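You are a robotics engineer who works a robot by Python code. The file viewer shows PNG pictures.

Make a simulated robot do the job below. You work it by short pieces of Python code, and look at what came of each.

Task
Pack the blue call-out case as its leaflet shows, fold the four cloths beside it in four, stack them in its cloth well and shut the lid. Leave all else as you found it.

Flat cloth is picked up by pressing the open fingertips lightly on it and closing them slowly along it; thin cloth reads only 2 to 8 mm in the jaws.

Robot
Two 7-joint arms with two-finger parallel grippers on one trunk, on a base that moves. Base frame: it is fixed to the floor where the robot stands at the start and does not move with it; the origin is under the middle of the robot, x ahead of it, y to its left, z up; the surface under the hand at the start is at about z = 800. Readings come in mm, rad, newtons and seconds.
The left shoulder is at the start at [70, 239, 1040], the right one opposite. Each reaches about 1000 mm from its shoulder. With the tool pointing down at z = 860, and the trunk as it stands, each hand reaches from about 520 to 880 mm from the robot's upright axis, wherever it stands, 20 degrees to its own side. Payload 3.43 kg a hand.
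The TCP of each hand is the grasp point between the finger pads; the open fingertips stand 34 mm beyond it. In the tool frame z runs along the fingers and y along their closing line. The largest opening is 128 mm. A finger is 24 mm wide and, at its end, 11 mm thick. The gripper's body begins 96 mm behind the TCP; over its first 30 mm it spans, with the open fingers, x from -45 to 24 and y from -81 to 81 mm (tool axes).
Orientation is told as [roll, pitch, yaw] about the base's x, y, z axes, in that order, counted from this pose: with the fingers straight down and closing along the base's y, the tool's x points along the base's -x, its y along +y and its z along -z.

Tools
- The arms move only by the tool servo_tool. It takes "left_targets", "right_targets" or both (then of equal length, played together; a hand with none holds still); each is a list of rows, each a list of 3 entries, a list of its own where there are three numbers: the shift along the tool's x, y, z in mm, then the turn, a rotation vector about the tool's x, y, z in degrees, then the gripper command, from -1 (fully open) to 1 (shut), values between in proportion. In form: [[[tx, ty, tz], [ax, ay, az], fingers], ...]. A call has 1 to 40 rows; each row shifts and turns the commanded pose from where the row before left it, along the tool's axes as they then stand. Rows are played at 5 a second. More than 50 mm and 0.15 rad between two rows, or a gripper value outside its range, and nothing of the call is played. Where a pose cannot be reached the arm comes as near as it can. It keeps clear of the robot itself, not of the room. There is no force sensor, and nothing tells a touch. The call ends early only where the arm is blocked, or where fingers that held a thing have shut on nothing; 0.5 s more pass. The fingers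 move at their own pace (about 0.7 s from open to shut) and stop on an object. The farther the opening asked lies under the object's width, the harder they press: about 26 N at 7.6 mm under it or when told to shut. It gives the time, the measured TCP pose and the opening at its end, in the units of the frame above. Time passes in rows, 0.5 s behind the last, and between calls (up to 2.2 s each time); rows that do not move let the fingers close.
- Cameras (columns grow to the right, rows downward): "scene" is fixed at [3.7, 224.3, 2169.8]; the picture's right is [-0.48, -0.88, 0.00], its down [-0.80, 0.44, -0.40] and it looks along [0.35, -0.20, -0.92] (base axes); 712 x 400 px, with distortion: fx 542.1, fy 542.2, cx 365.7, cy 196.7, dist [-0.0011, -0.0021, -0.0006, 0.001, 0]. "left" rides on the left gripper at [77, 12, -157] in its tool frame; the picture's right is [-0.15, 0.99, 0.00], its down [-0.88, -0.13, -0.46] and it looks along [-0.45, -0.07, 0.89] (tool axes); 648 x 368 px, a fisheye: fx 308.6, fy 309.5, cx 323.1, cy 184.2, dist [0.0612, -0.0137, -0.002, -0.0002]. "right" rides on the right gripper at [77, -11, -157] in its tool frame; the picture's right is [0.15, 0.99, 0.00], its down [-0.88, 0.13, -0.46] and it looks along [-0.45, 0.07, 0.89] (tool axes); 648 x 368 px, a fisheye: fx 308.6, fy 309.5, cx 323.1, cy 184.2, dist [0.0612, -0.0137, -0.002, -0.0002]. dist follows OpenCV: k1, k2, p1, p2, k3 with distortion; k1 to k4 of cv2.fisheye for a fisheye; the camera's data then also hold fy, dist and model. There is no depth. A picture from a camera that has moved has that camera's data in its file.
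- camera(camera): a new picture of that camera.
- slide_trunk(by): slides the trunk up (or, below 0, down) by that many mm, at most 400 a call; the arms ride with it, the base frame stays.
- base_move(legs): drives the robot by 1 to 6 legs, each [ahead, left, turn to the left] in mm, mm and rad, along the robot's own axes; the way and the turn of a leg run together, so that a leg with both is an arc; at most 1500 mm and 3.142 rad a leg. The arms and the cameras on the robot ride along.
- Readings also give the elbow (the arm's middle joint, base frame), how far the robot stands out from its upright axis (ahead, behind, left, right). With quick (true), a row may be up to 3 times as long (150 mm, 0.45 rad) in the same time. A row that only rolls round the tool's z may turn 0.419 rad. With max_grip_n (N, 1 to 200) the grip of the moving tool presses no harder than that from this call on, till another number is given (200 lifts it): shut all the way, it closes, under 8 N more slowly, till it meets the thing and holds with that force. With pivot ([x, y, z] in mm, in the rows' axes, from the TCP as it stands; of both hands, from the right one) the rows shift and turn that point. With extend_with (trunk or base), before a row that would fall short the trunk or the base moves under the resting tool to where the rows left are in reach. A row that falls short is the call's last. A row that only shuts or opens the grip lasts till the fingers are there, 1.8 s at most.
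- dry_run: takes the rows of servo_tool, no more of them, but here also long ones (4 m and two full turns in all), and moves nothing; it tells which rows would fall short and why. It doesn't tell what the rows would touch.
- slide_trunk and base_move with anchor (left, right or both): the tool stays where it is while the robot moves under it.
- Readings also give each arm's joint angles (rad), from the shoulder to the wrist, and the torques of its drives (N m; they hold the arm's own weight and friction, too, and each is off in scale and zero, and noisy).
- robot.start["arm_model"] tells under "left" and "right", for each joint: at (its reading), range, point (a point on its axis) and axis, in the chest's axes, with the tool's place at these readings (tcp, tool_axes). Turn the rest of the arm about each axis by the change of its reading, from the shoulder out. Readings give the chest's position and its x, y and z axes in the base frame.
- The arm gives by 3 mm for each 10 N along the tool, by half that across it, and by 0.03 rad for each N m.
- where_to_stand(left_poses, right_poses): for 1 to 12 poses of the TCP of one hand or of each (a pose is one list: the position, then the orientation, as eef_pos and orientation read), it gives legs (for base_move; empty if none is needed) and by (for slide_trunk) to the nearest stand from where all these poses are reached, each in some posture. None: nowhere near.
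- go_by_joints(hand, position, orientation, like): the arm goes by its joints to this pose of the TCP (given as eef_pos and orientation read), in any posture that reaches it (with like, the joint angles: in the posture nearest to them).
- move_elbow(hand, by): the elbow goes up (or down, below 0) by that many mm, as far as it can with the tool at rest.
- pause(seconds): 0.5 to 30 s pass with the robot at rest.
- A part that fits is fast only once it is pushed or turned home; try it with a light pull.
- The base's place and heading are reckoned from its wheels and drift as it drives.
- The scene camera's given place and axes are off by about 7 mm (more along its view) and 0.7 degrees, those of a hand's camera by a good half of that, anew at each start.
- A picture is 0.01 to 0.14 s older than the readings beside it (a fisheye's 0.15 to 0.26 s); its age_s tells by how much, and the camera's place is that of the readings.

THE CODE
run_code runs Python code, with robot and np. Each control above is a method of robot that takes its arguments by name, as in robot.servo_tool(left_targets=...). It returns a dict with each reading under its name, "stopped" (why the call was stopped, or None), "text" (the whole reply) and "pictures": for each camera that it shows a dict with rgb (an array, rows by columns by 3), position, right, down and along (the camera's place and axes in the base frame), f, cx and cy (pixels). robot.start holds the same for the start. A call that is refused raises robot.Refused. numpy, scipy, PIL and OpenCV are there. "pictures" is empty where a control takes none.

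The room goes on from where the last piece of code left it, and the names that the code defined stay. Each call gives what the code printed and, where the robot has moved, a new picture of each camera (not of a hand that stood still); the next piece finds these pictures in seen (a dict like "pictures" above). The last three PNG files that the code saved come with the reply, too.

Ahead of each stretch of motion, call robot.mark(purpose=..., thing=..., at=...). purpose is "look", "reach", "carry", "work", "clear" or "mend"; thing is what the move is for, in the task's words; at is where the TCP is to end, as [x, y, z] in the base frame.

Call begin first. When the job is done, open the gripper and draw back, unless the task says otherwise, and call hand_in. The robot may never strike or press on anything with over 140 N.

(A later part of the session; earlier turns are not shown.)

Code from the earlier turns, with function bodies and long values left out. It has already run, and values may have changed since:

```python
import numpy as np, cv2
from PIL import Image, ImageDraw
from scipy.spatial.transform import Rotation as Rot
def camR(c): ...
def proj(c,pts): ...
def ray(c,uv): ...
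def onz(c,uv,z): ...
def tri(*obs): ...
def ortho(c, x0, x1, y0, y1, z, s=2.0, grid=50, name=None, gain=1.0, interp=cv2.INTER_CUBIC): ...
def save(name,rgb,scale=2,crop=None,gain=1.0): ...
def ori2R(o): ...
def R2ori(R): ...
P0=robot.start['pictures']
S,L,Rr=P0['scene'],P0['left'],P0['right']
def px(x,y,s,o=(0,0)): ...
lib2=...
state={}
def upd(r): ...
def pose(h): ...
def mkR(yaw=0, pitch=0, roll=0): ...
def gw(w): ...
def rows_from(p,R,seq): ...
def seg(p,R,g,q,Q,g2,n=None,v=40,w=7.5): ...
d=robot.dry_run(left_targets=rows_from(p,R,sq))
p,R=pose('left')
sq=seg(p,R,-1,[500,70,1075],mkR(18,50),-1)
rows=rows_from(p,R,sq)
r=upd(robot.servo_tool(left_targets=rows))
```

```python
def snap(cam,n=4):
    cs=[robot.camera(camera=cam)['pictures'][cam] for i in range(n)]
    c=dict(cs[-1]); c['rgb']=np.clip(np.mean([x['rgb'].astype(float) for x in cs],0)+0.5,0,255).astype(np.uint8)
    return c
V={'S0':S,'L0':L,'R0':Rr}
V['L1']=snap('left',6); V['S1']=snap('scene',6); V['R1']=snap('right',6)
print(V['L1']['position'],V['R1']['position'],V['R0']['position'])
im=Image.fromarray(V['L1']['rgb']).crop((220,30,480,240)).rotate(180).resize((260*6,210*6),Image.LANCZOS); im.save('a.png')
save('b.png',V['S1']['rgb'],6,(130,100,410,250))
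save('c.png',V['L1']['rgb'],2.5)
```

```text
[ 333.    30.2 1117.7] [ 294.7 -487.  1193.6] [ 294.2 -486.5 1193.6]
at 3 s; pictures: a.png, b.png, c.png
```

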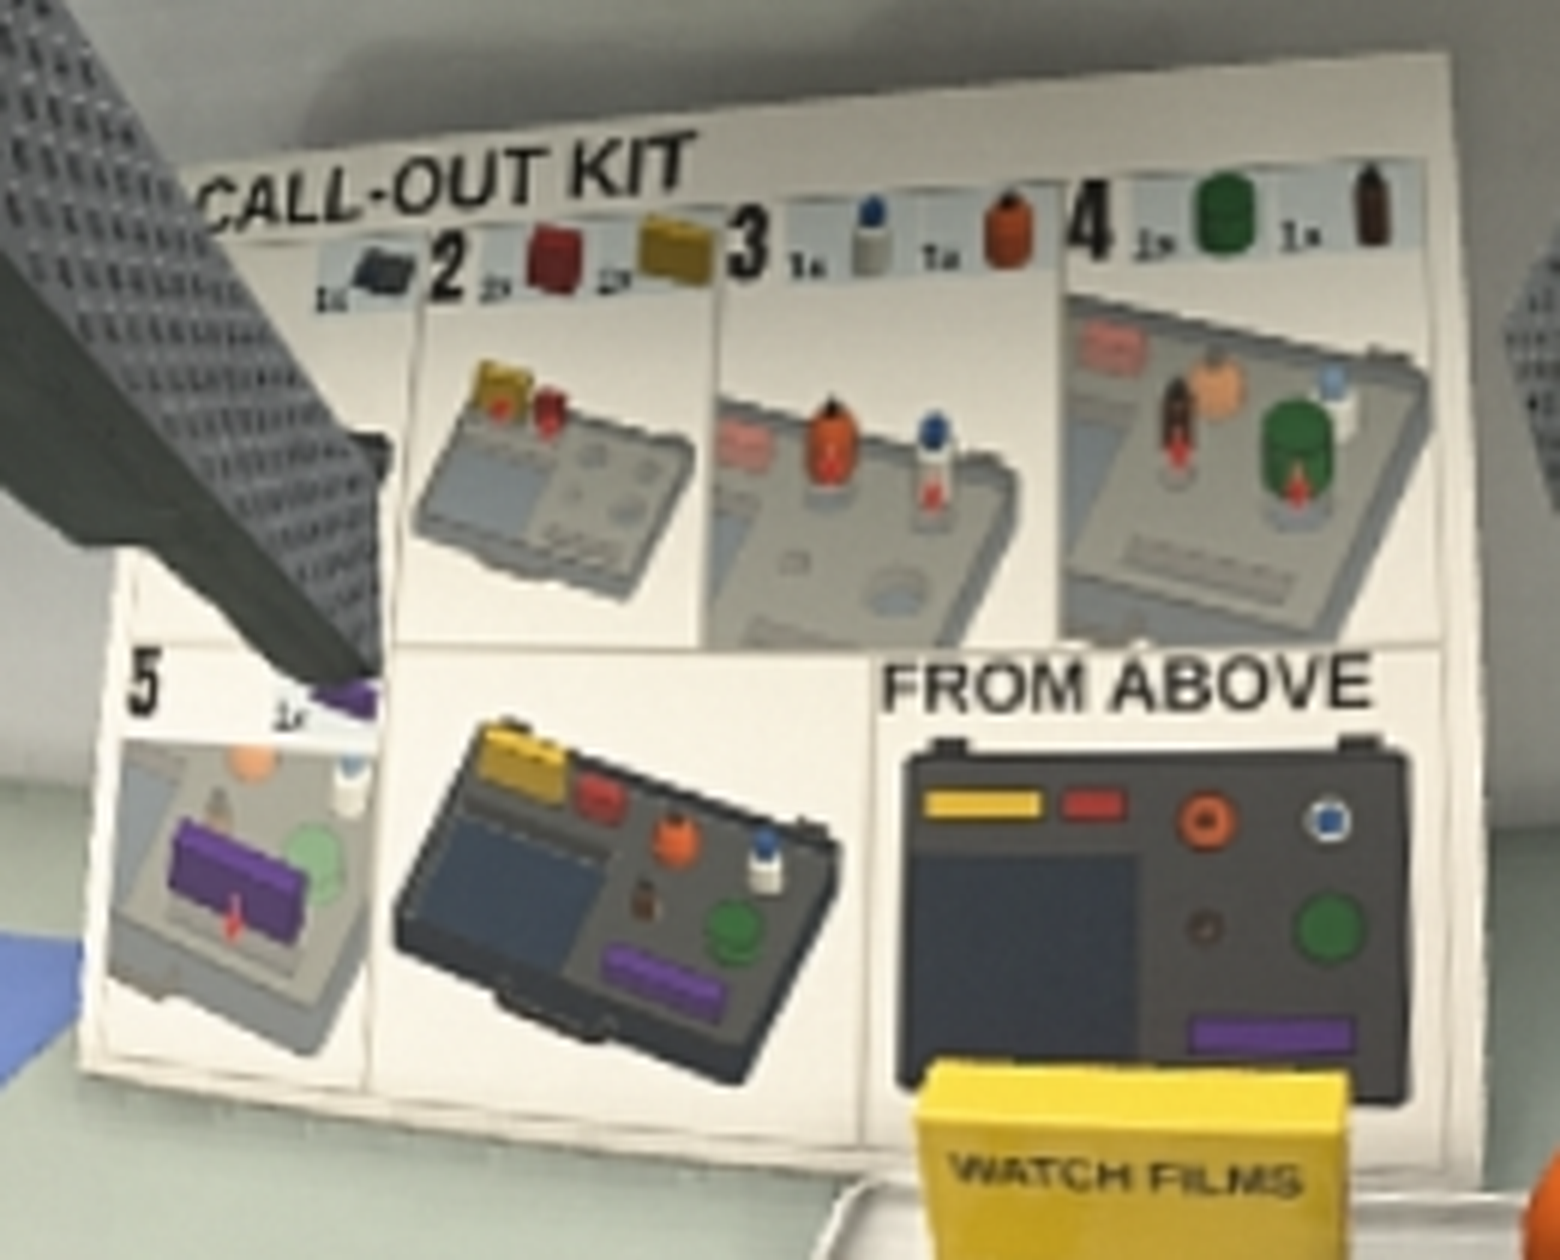

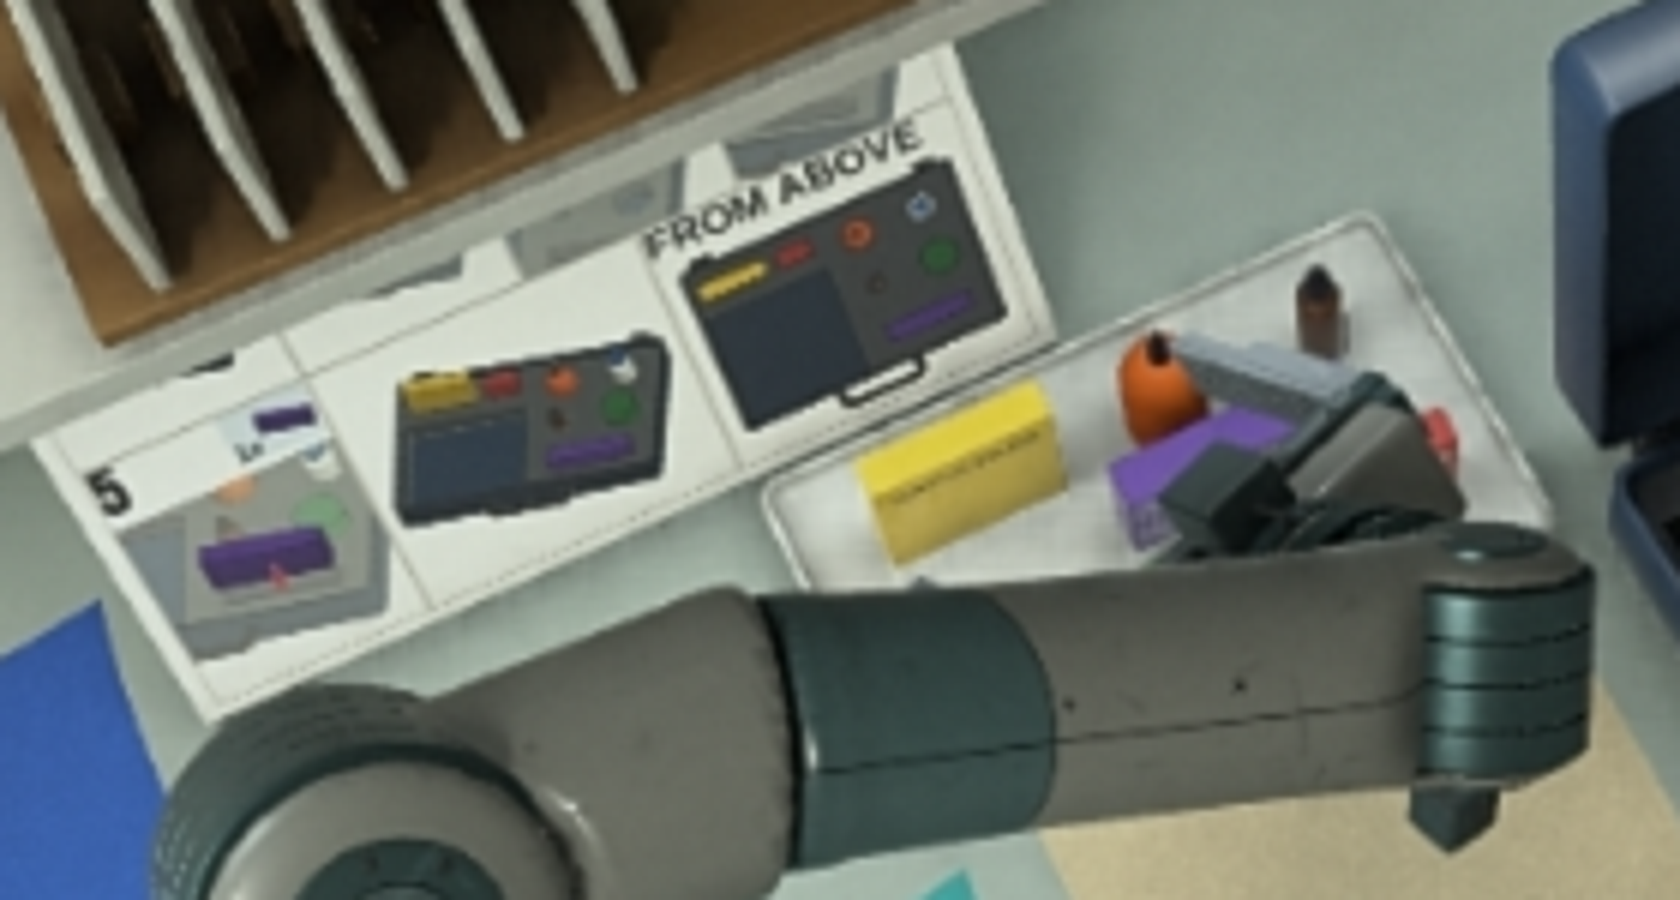

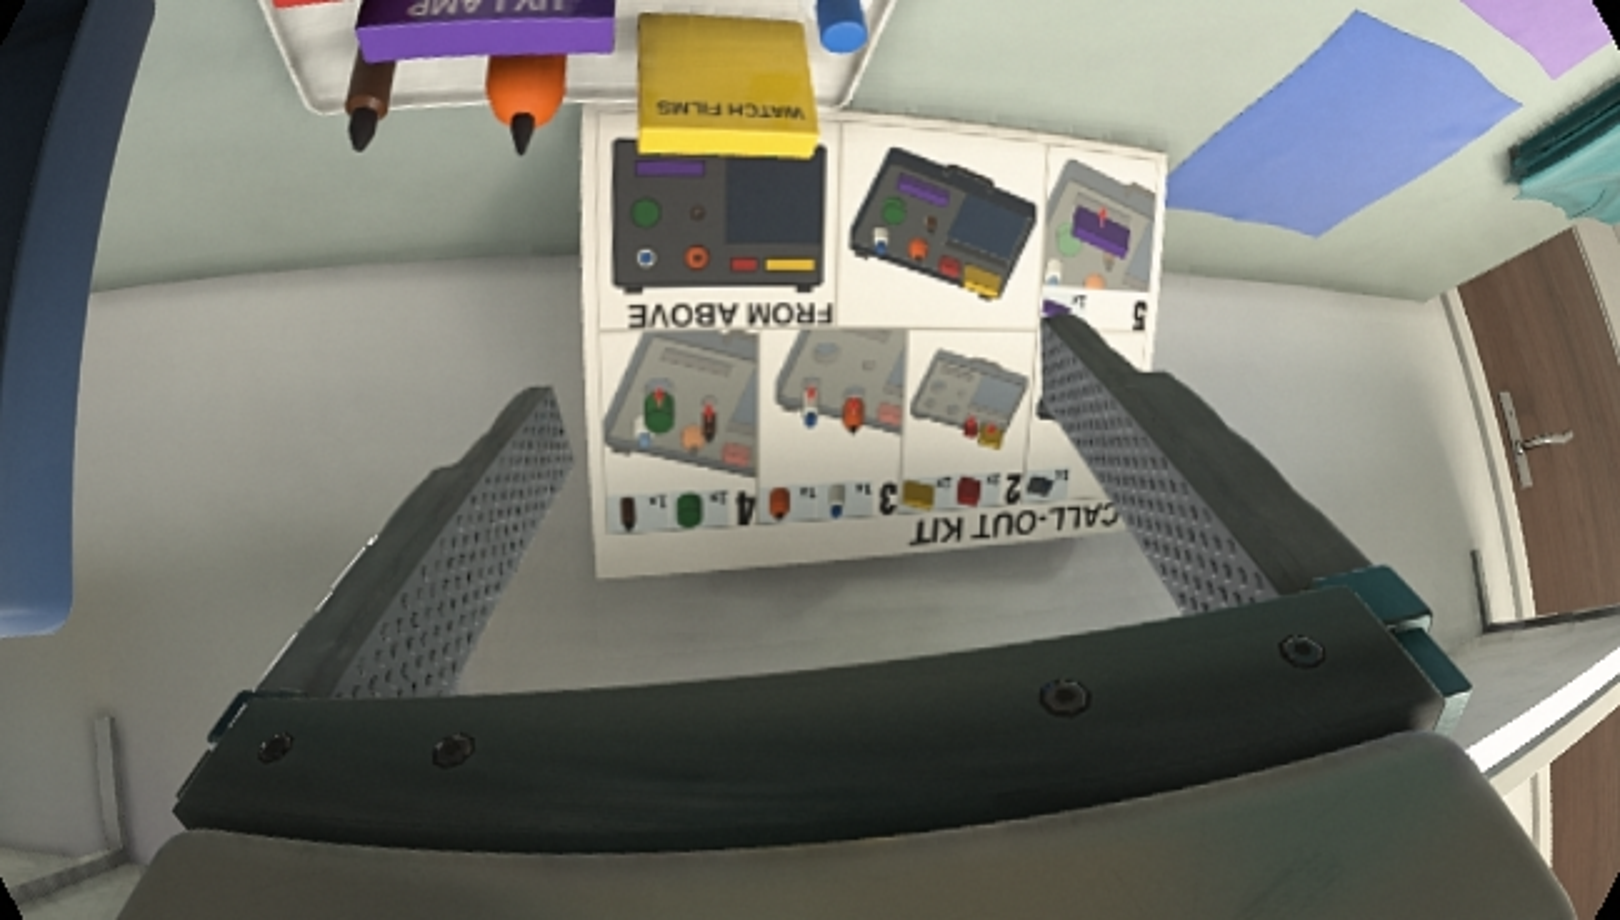

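```python
L1=V['L1'];S1=V['S1']
# shelf front edge: lines along y
def xz_line(c,uv):
    v=ray(c,uv); return np.array(c['position'])[[0,2]],v[[0,2]]/np.linalg.norm(v[[0,2]])
def isect(a,b):
    t=np.linalg.solve(np.c_[a[1],-b[1]],b[0]-a[0]); return a[0]+a[1]*t[0]
print('shelf low',isect(xz_line(L1,px(1545,695,2.5)),xz_line(S1,px(540,212,6,(130,100)))))
print('shelf top',isect(xz_line(L1,px(1550,735,2.5)),xz_line(S1,px(530,190,6,(130,100)))))
# camera in tool frame
def tool_cam(c,p,R):
    d=dict(c); d['position']=R.T@(np.asarray(c['position'])-p)
    for k in('right','down','along'): d[k]=R.T@np.asarray(c[k])
    return d
TL=tool_cam(L1,*pose('left')); TR=tool_cam(V['R1'],*pose('right'))
print({k:np.round(TL[k],4) for k in('position','right','down','along')}); print({k:np.round(TR[k],4) for k in('position','right','down','along')})
def overlay(c,curves,name,scale=4,crop=None,gain=1.0,col=(255,0,0),pts=None):
    a=np.asarray(c['rgb']).astype(np.uint8)
    if gain!=1: a=(255*(a/255.)**(1/gain)).astype(np.uint8)
    if crop is None: crop=(0,0,a.shape[1],a.shape[0])
    im=Image.fromarray(a).crop(crop); im=np.array(im.resize((int(im.width*scale),int(im.height*scale)),Image.BICUBIC))
    for cv in curves:
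        cv=np.asarray(cv,float)
        dense=np.concatenate([np.linspace(cv[i],cv[i+1],6 if len(cv)<20 else 2) for i in range(len(cv)-1)])
        uv=(proj(c,dense)-crop[:2]+0.5)*scale-0.5
        cv2.polylines(im,[np.round(uv*16).astype(np.int32)],False,col,1,cv2.LINE_AA,4)
    if pts is not None:
        for q in (np.asarray(pts)-crop[:2]+0.5)*scale-0.5: cv2.circle(im,tuple(np.round(q*16).astype(int)),24,(0,255,0),-1,cv2.LINE_AA,4)
    if name: Image.fromarray(im).save(name)
    return im
def fing(w):
    out=[]
    for s in(1,-1):
        y=s*w/2
        out.append([[12,y,-40],[12,y,34],[-12,y,34],[-12,y,-40]]); out.append([[12,y,34],[12,y+s*11,34],[12,y+s*11,0]])
    return out
a=overlay(TL,fing(127.9),None,6,(130,110,270,290),1.4); b=overlay(TL,fing(127.9),None,6,(400,110,540,290),1.4)
Image.fromarray(np.hstack([a,b])).save('a.png')
a=overlay(TR,fing(127.9),None,6,(110,110,250,290),1.6); b=overlay(TR,fing(127.9),None,6,(400,110,540,290),1.6)
Image.fromarray(np.hstack([a,b])).save('b.png')
```

```text
shelf low [ 615.38275809 1245.38200668]
shelf top [ 607.66445842 1270.71347727]
{'position': array([  77.001 ,   12.1584, -157.6382]), 'right': array([-1.474e-01,  9.891e-01,  6.000e-04]), 'down': array([-0.8806, -0.1309, -0.4555]), 'along': array([-0.4504, -0.0675,  0.8902])}
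{'position': array([  77.053 ,  -11.2326, -157.3158]), 'right': array([ 0.1456,  0.9893, -0.0013]), 'down': array([-0.8803,  0.129 , -0.4564]), 'along': array([-0.4514,  0.0677,  0.8897])}
at 3 s; pictures: a.png, b.png
```

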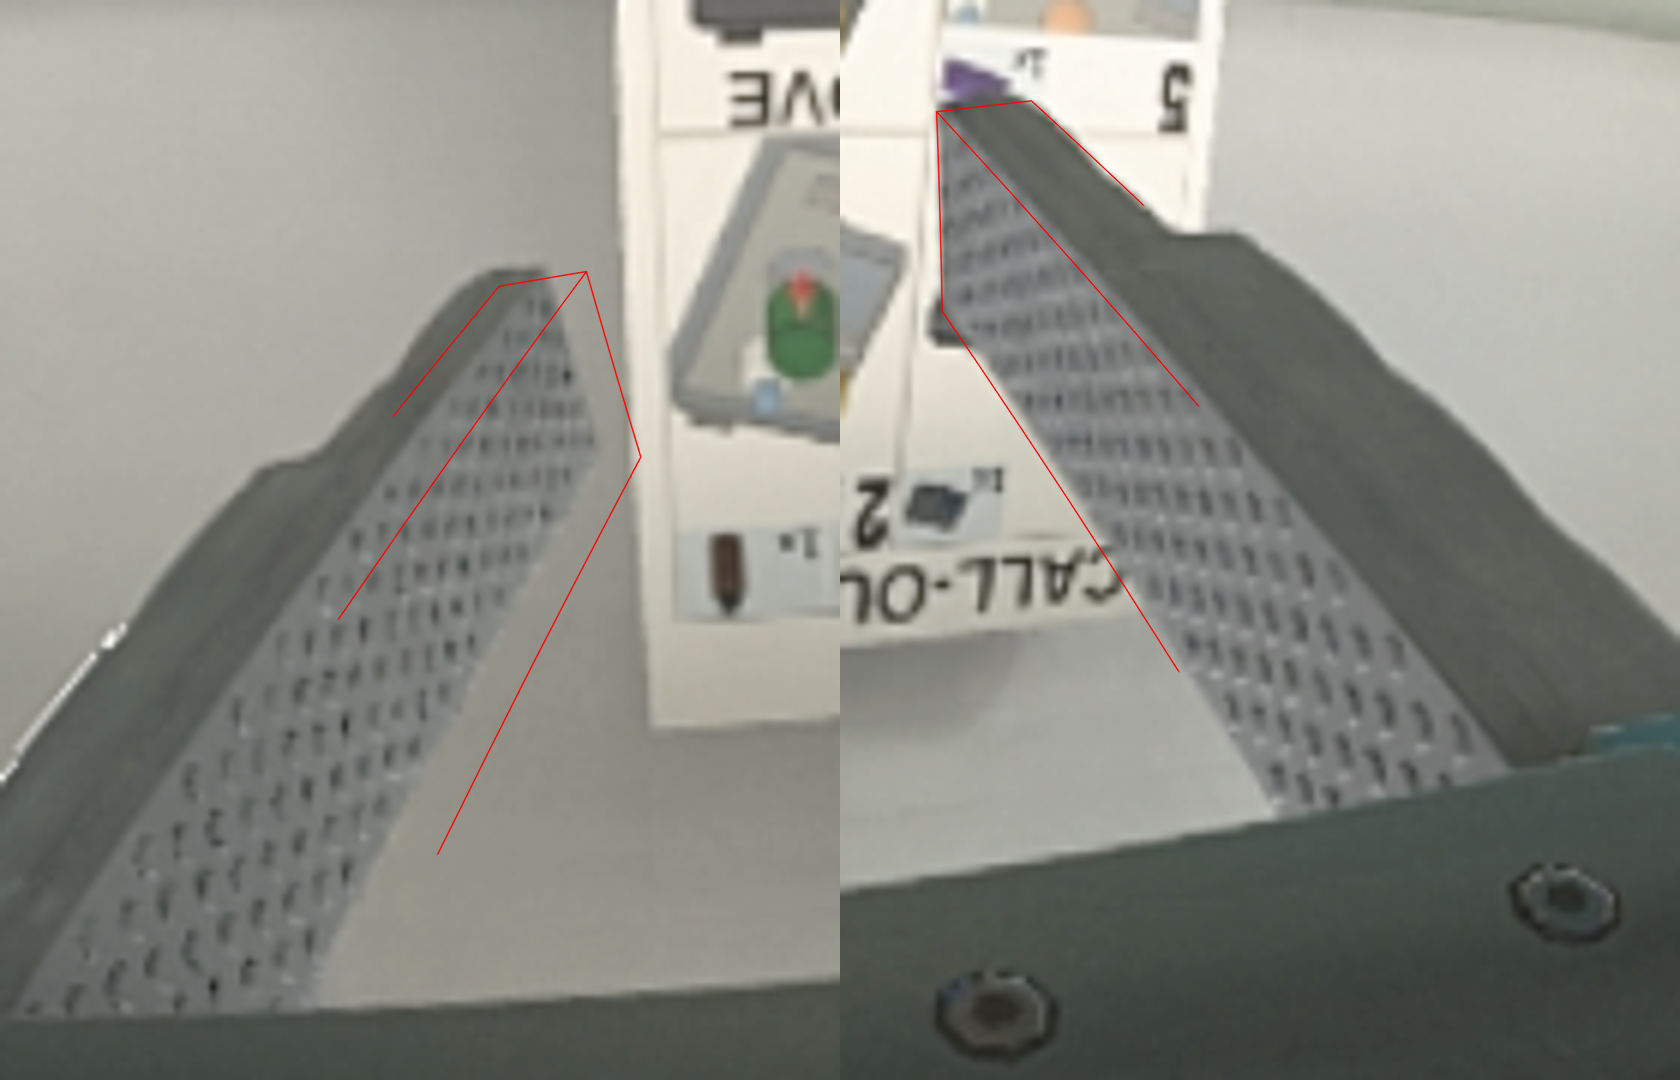

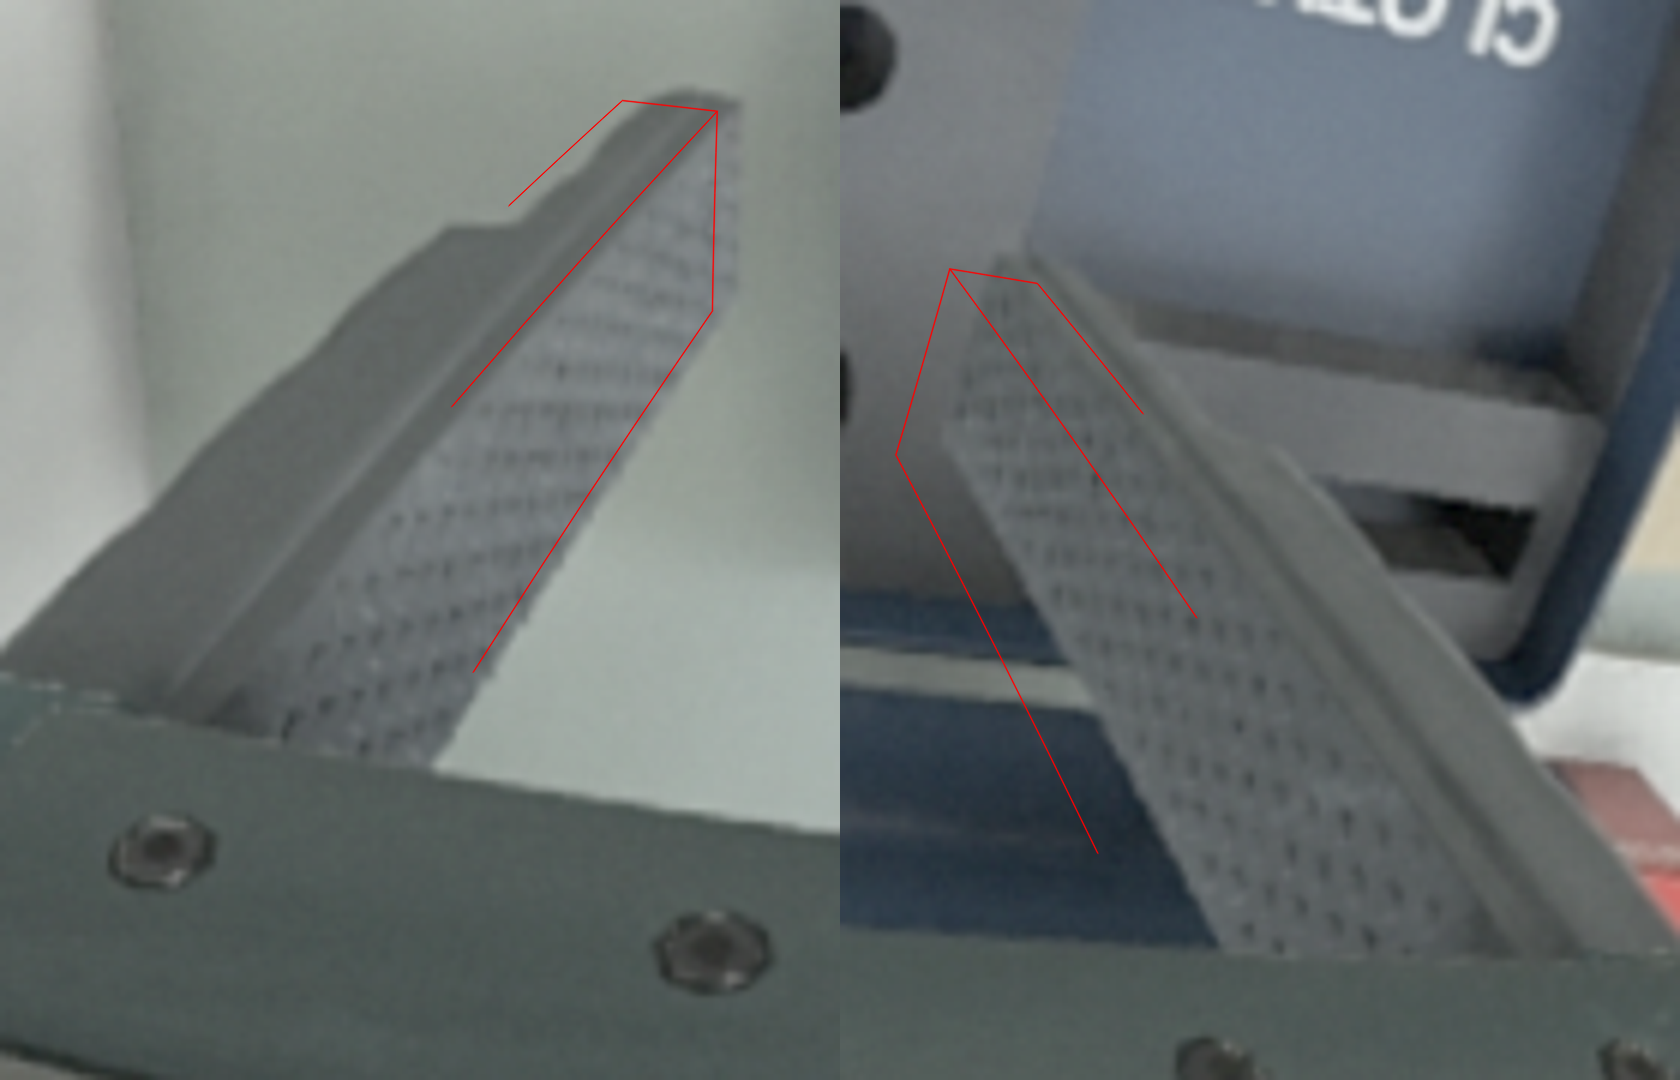

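```python
V['L0']['tool']=(np.array(robot.start['left_eef_pos'],float),ori2R(robot.start['left_orientation'])); V['L0']['cam']='left'
V['R0']['tool']=(np.array(robot.start['right_eef_pos'],float),ori2R(robot.start['right_orientation'])); V['R0']['cam']='right'
V['L1']['tool']=pose('left');V['L1']['cam']='left'
V['R1']['tool']=pose('right');V['R1']['cam']='right'
V['S0']['cam']='scene';V['S1']['cam']='scene'
def zoom(c,name,crop,s=6,gain=1.0,tick=10):
    im=overlay(c,[],None,s,crop,gain)
    for u in range(int(np.ceil(crop[0]/tick))*tick,crop[2],tick):
        q=int((u-crop[0]+0.5)*s); cv2.line(im,(q,0),(q,6),(255,0,0),1)
        if u%(2*tick)==0: cv2.putText(im,str(u),(q-12,18),0,0.4,(255,0,0),1,cv2.LINE_AA)
    for v in range(int(np.ceil(crop[1]/tick))*tick,crop[3],tick):
        q=int((v-crop[1]+0.5)*s); cv2.line(im,(0,q),(6,q),(255,0,0),1)
        if v%(2*tick)==0: cv2.putText(im,str(v),(8,q+4),0,0.4,(255,0,0),1,cv2.LINE_AA)
    if name: Image.fromarray(im).save(name)
    return im
zoom(V['L0'],'a.png',(270,110,520,270),6)
zoom(V['L1'],'b.png',(90,0,370,90),6)
zoom(V['R1'],'c.png',(500,200,648,330),8,1.3);
```

```text
at 3 s; pictures: a.png, b.png, c.png
```

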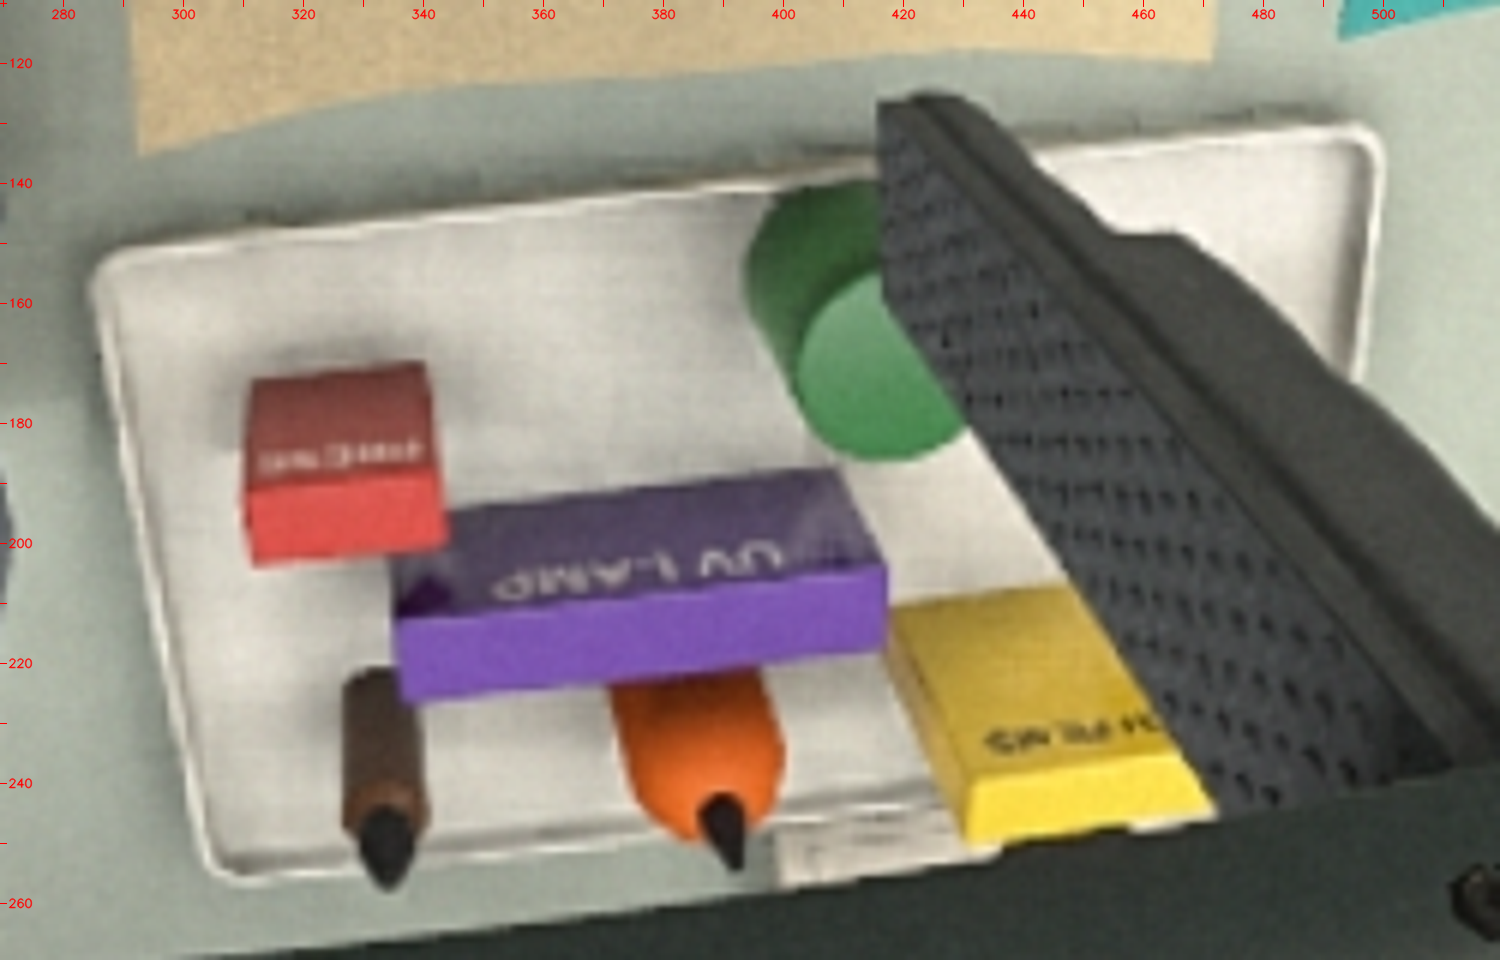

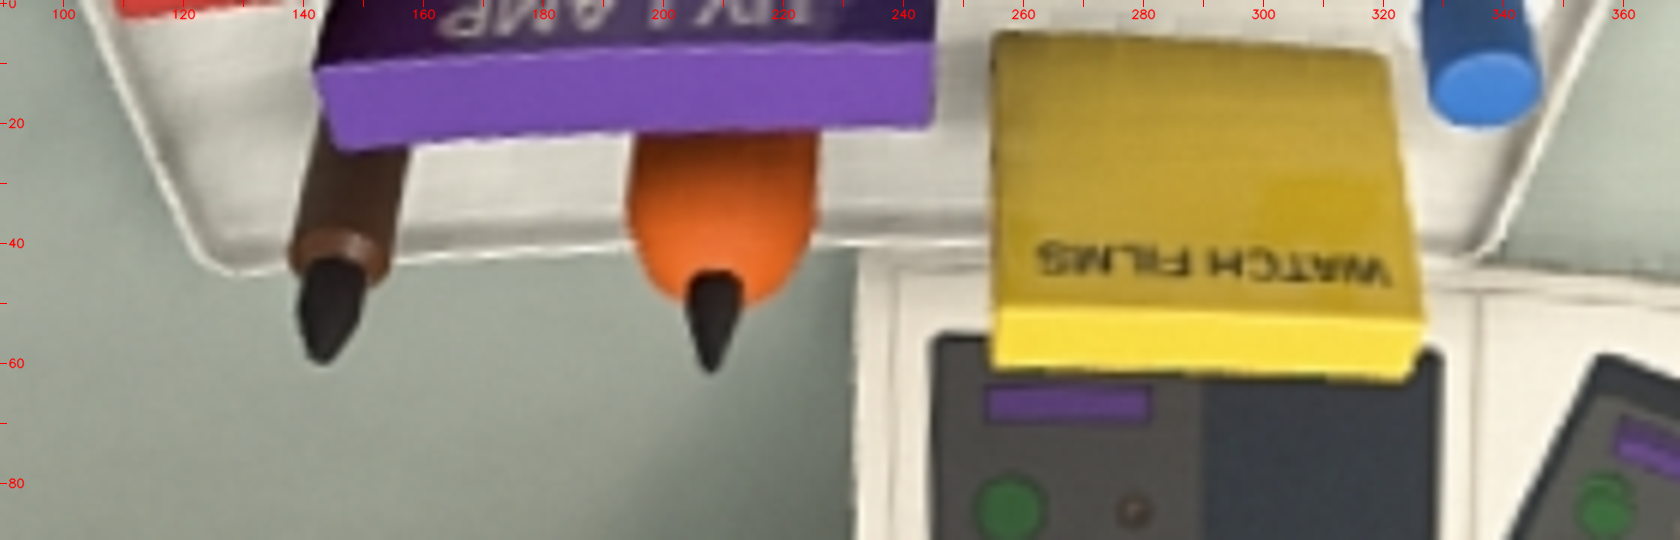

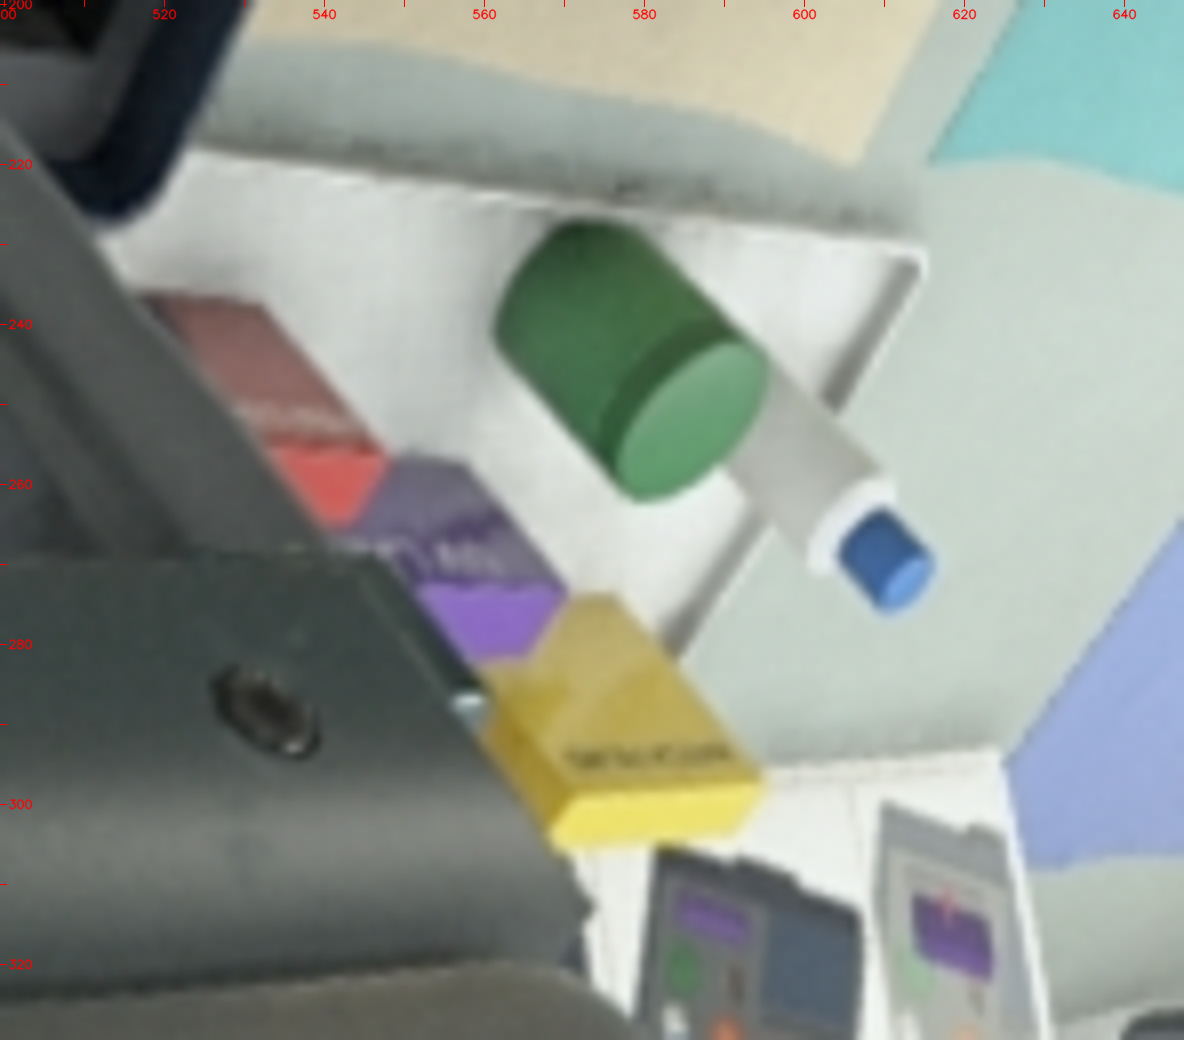

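```python
zoom(V['S1'],'a.png',(280,130,580,330),5.5,1.5)
zoom(V['L0'],'b.png',(10,20,300,200),5.5,1.7)
zoom(V['R1'],'c.png',(260,10,600,230),4.8,1.7);
```

```text
at 3 s; pictures: a.png, b.png, c.png
```

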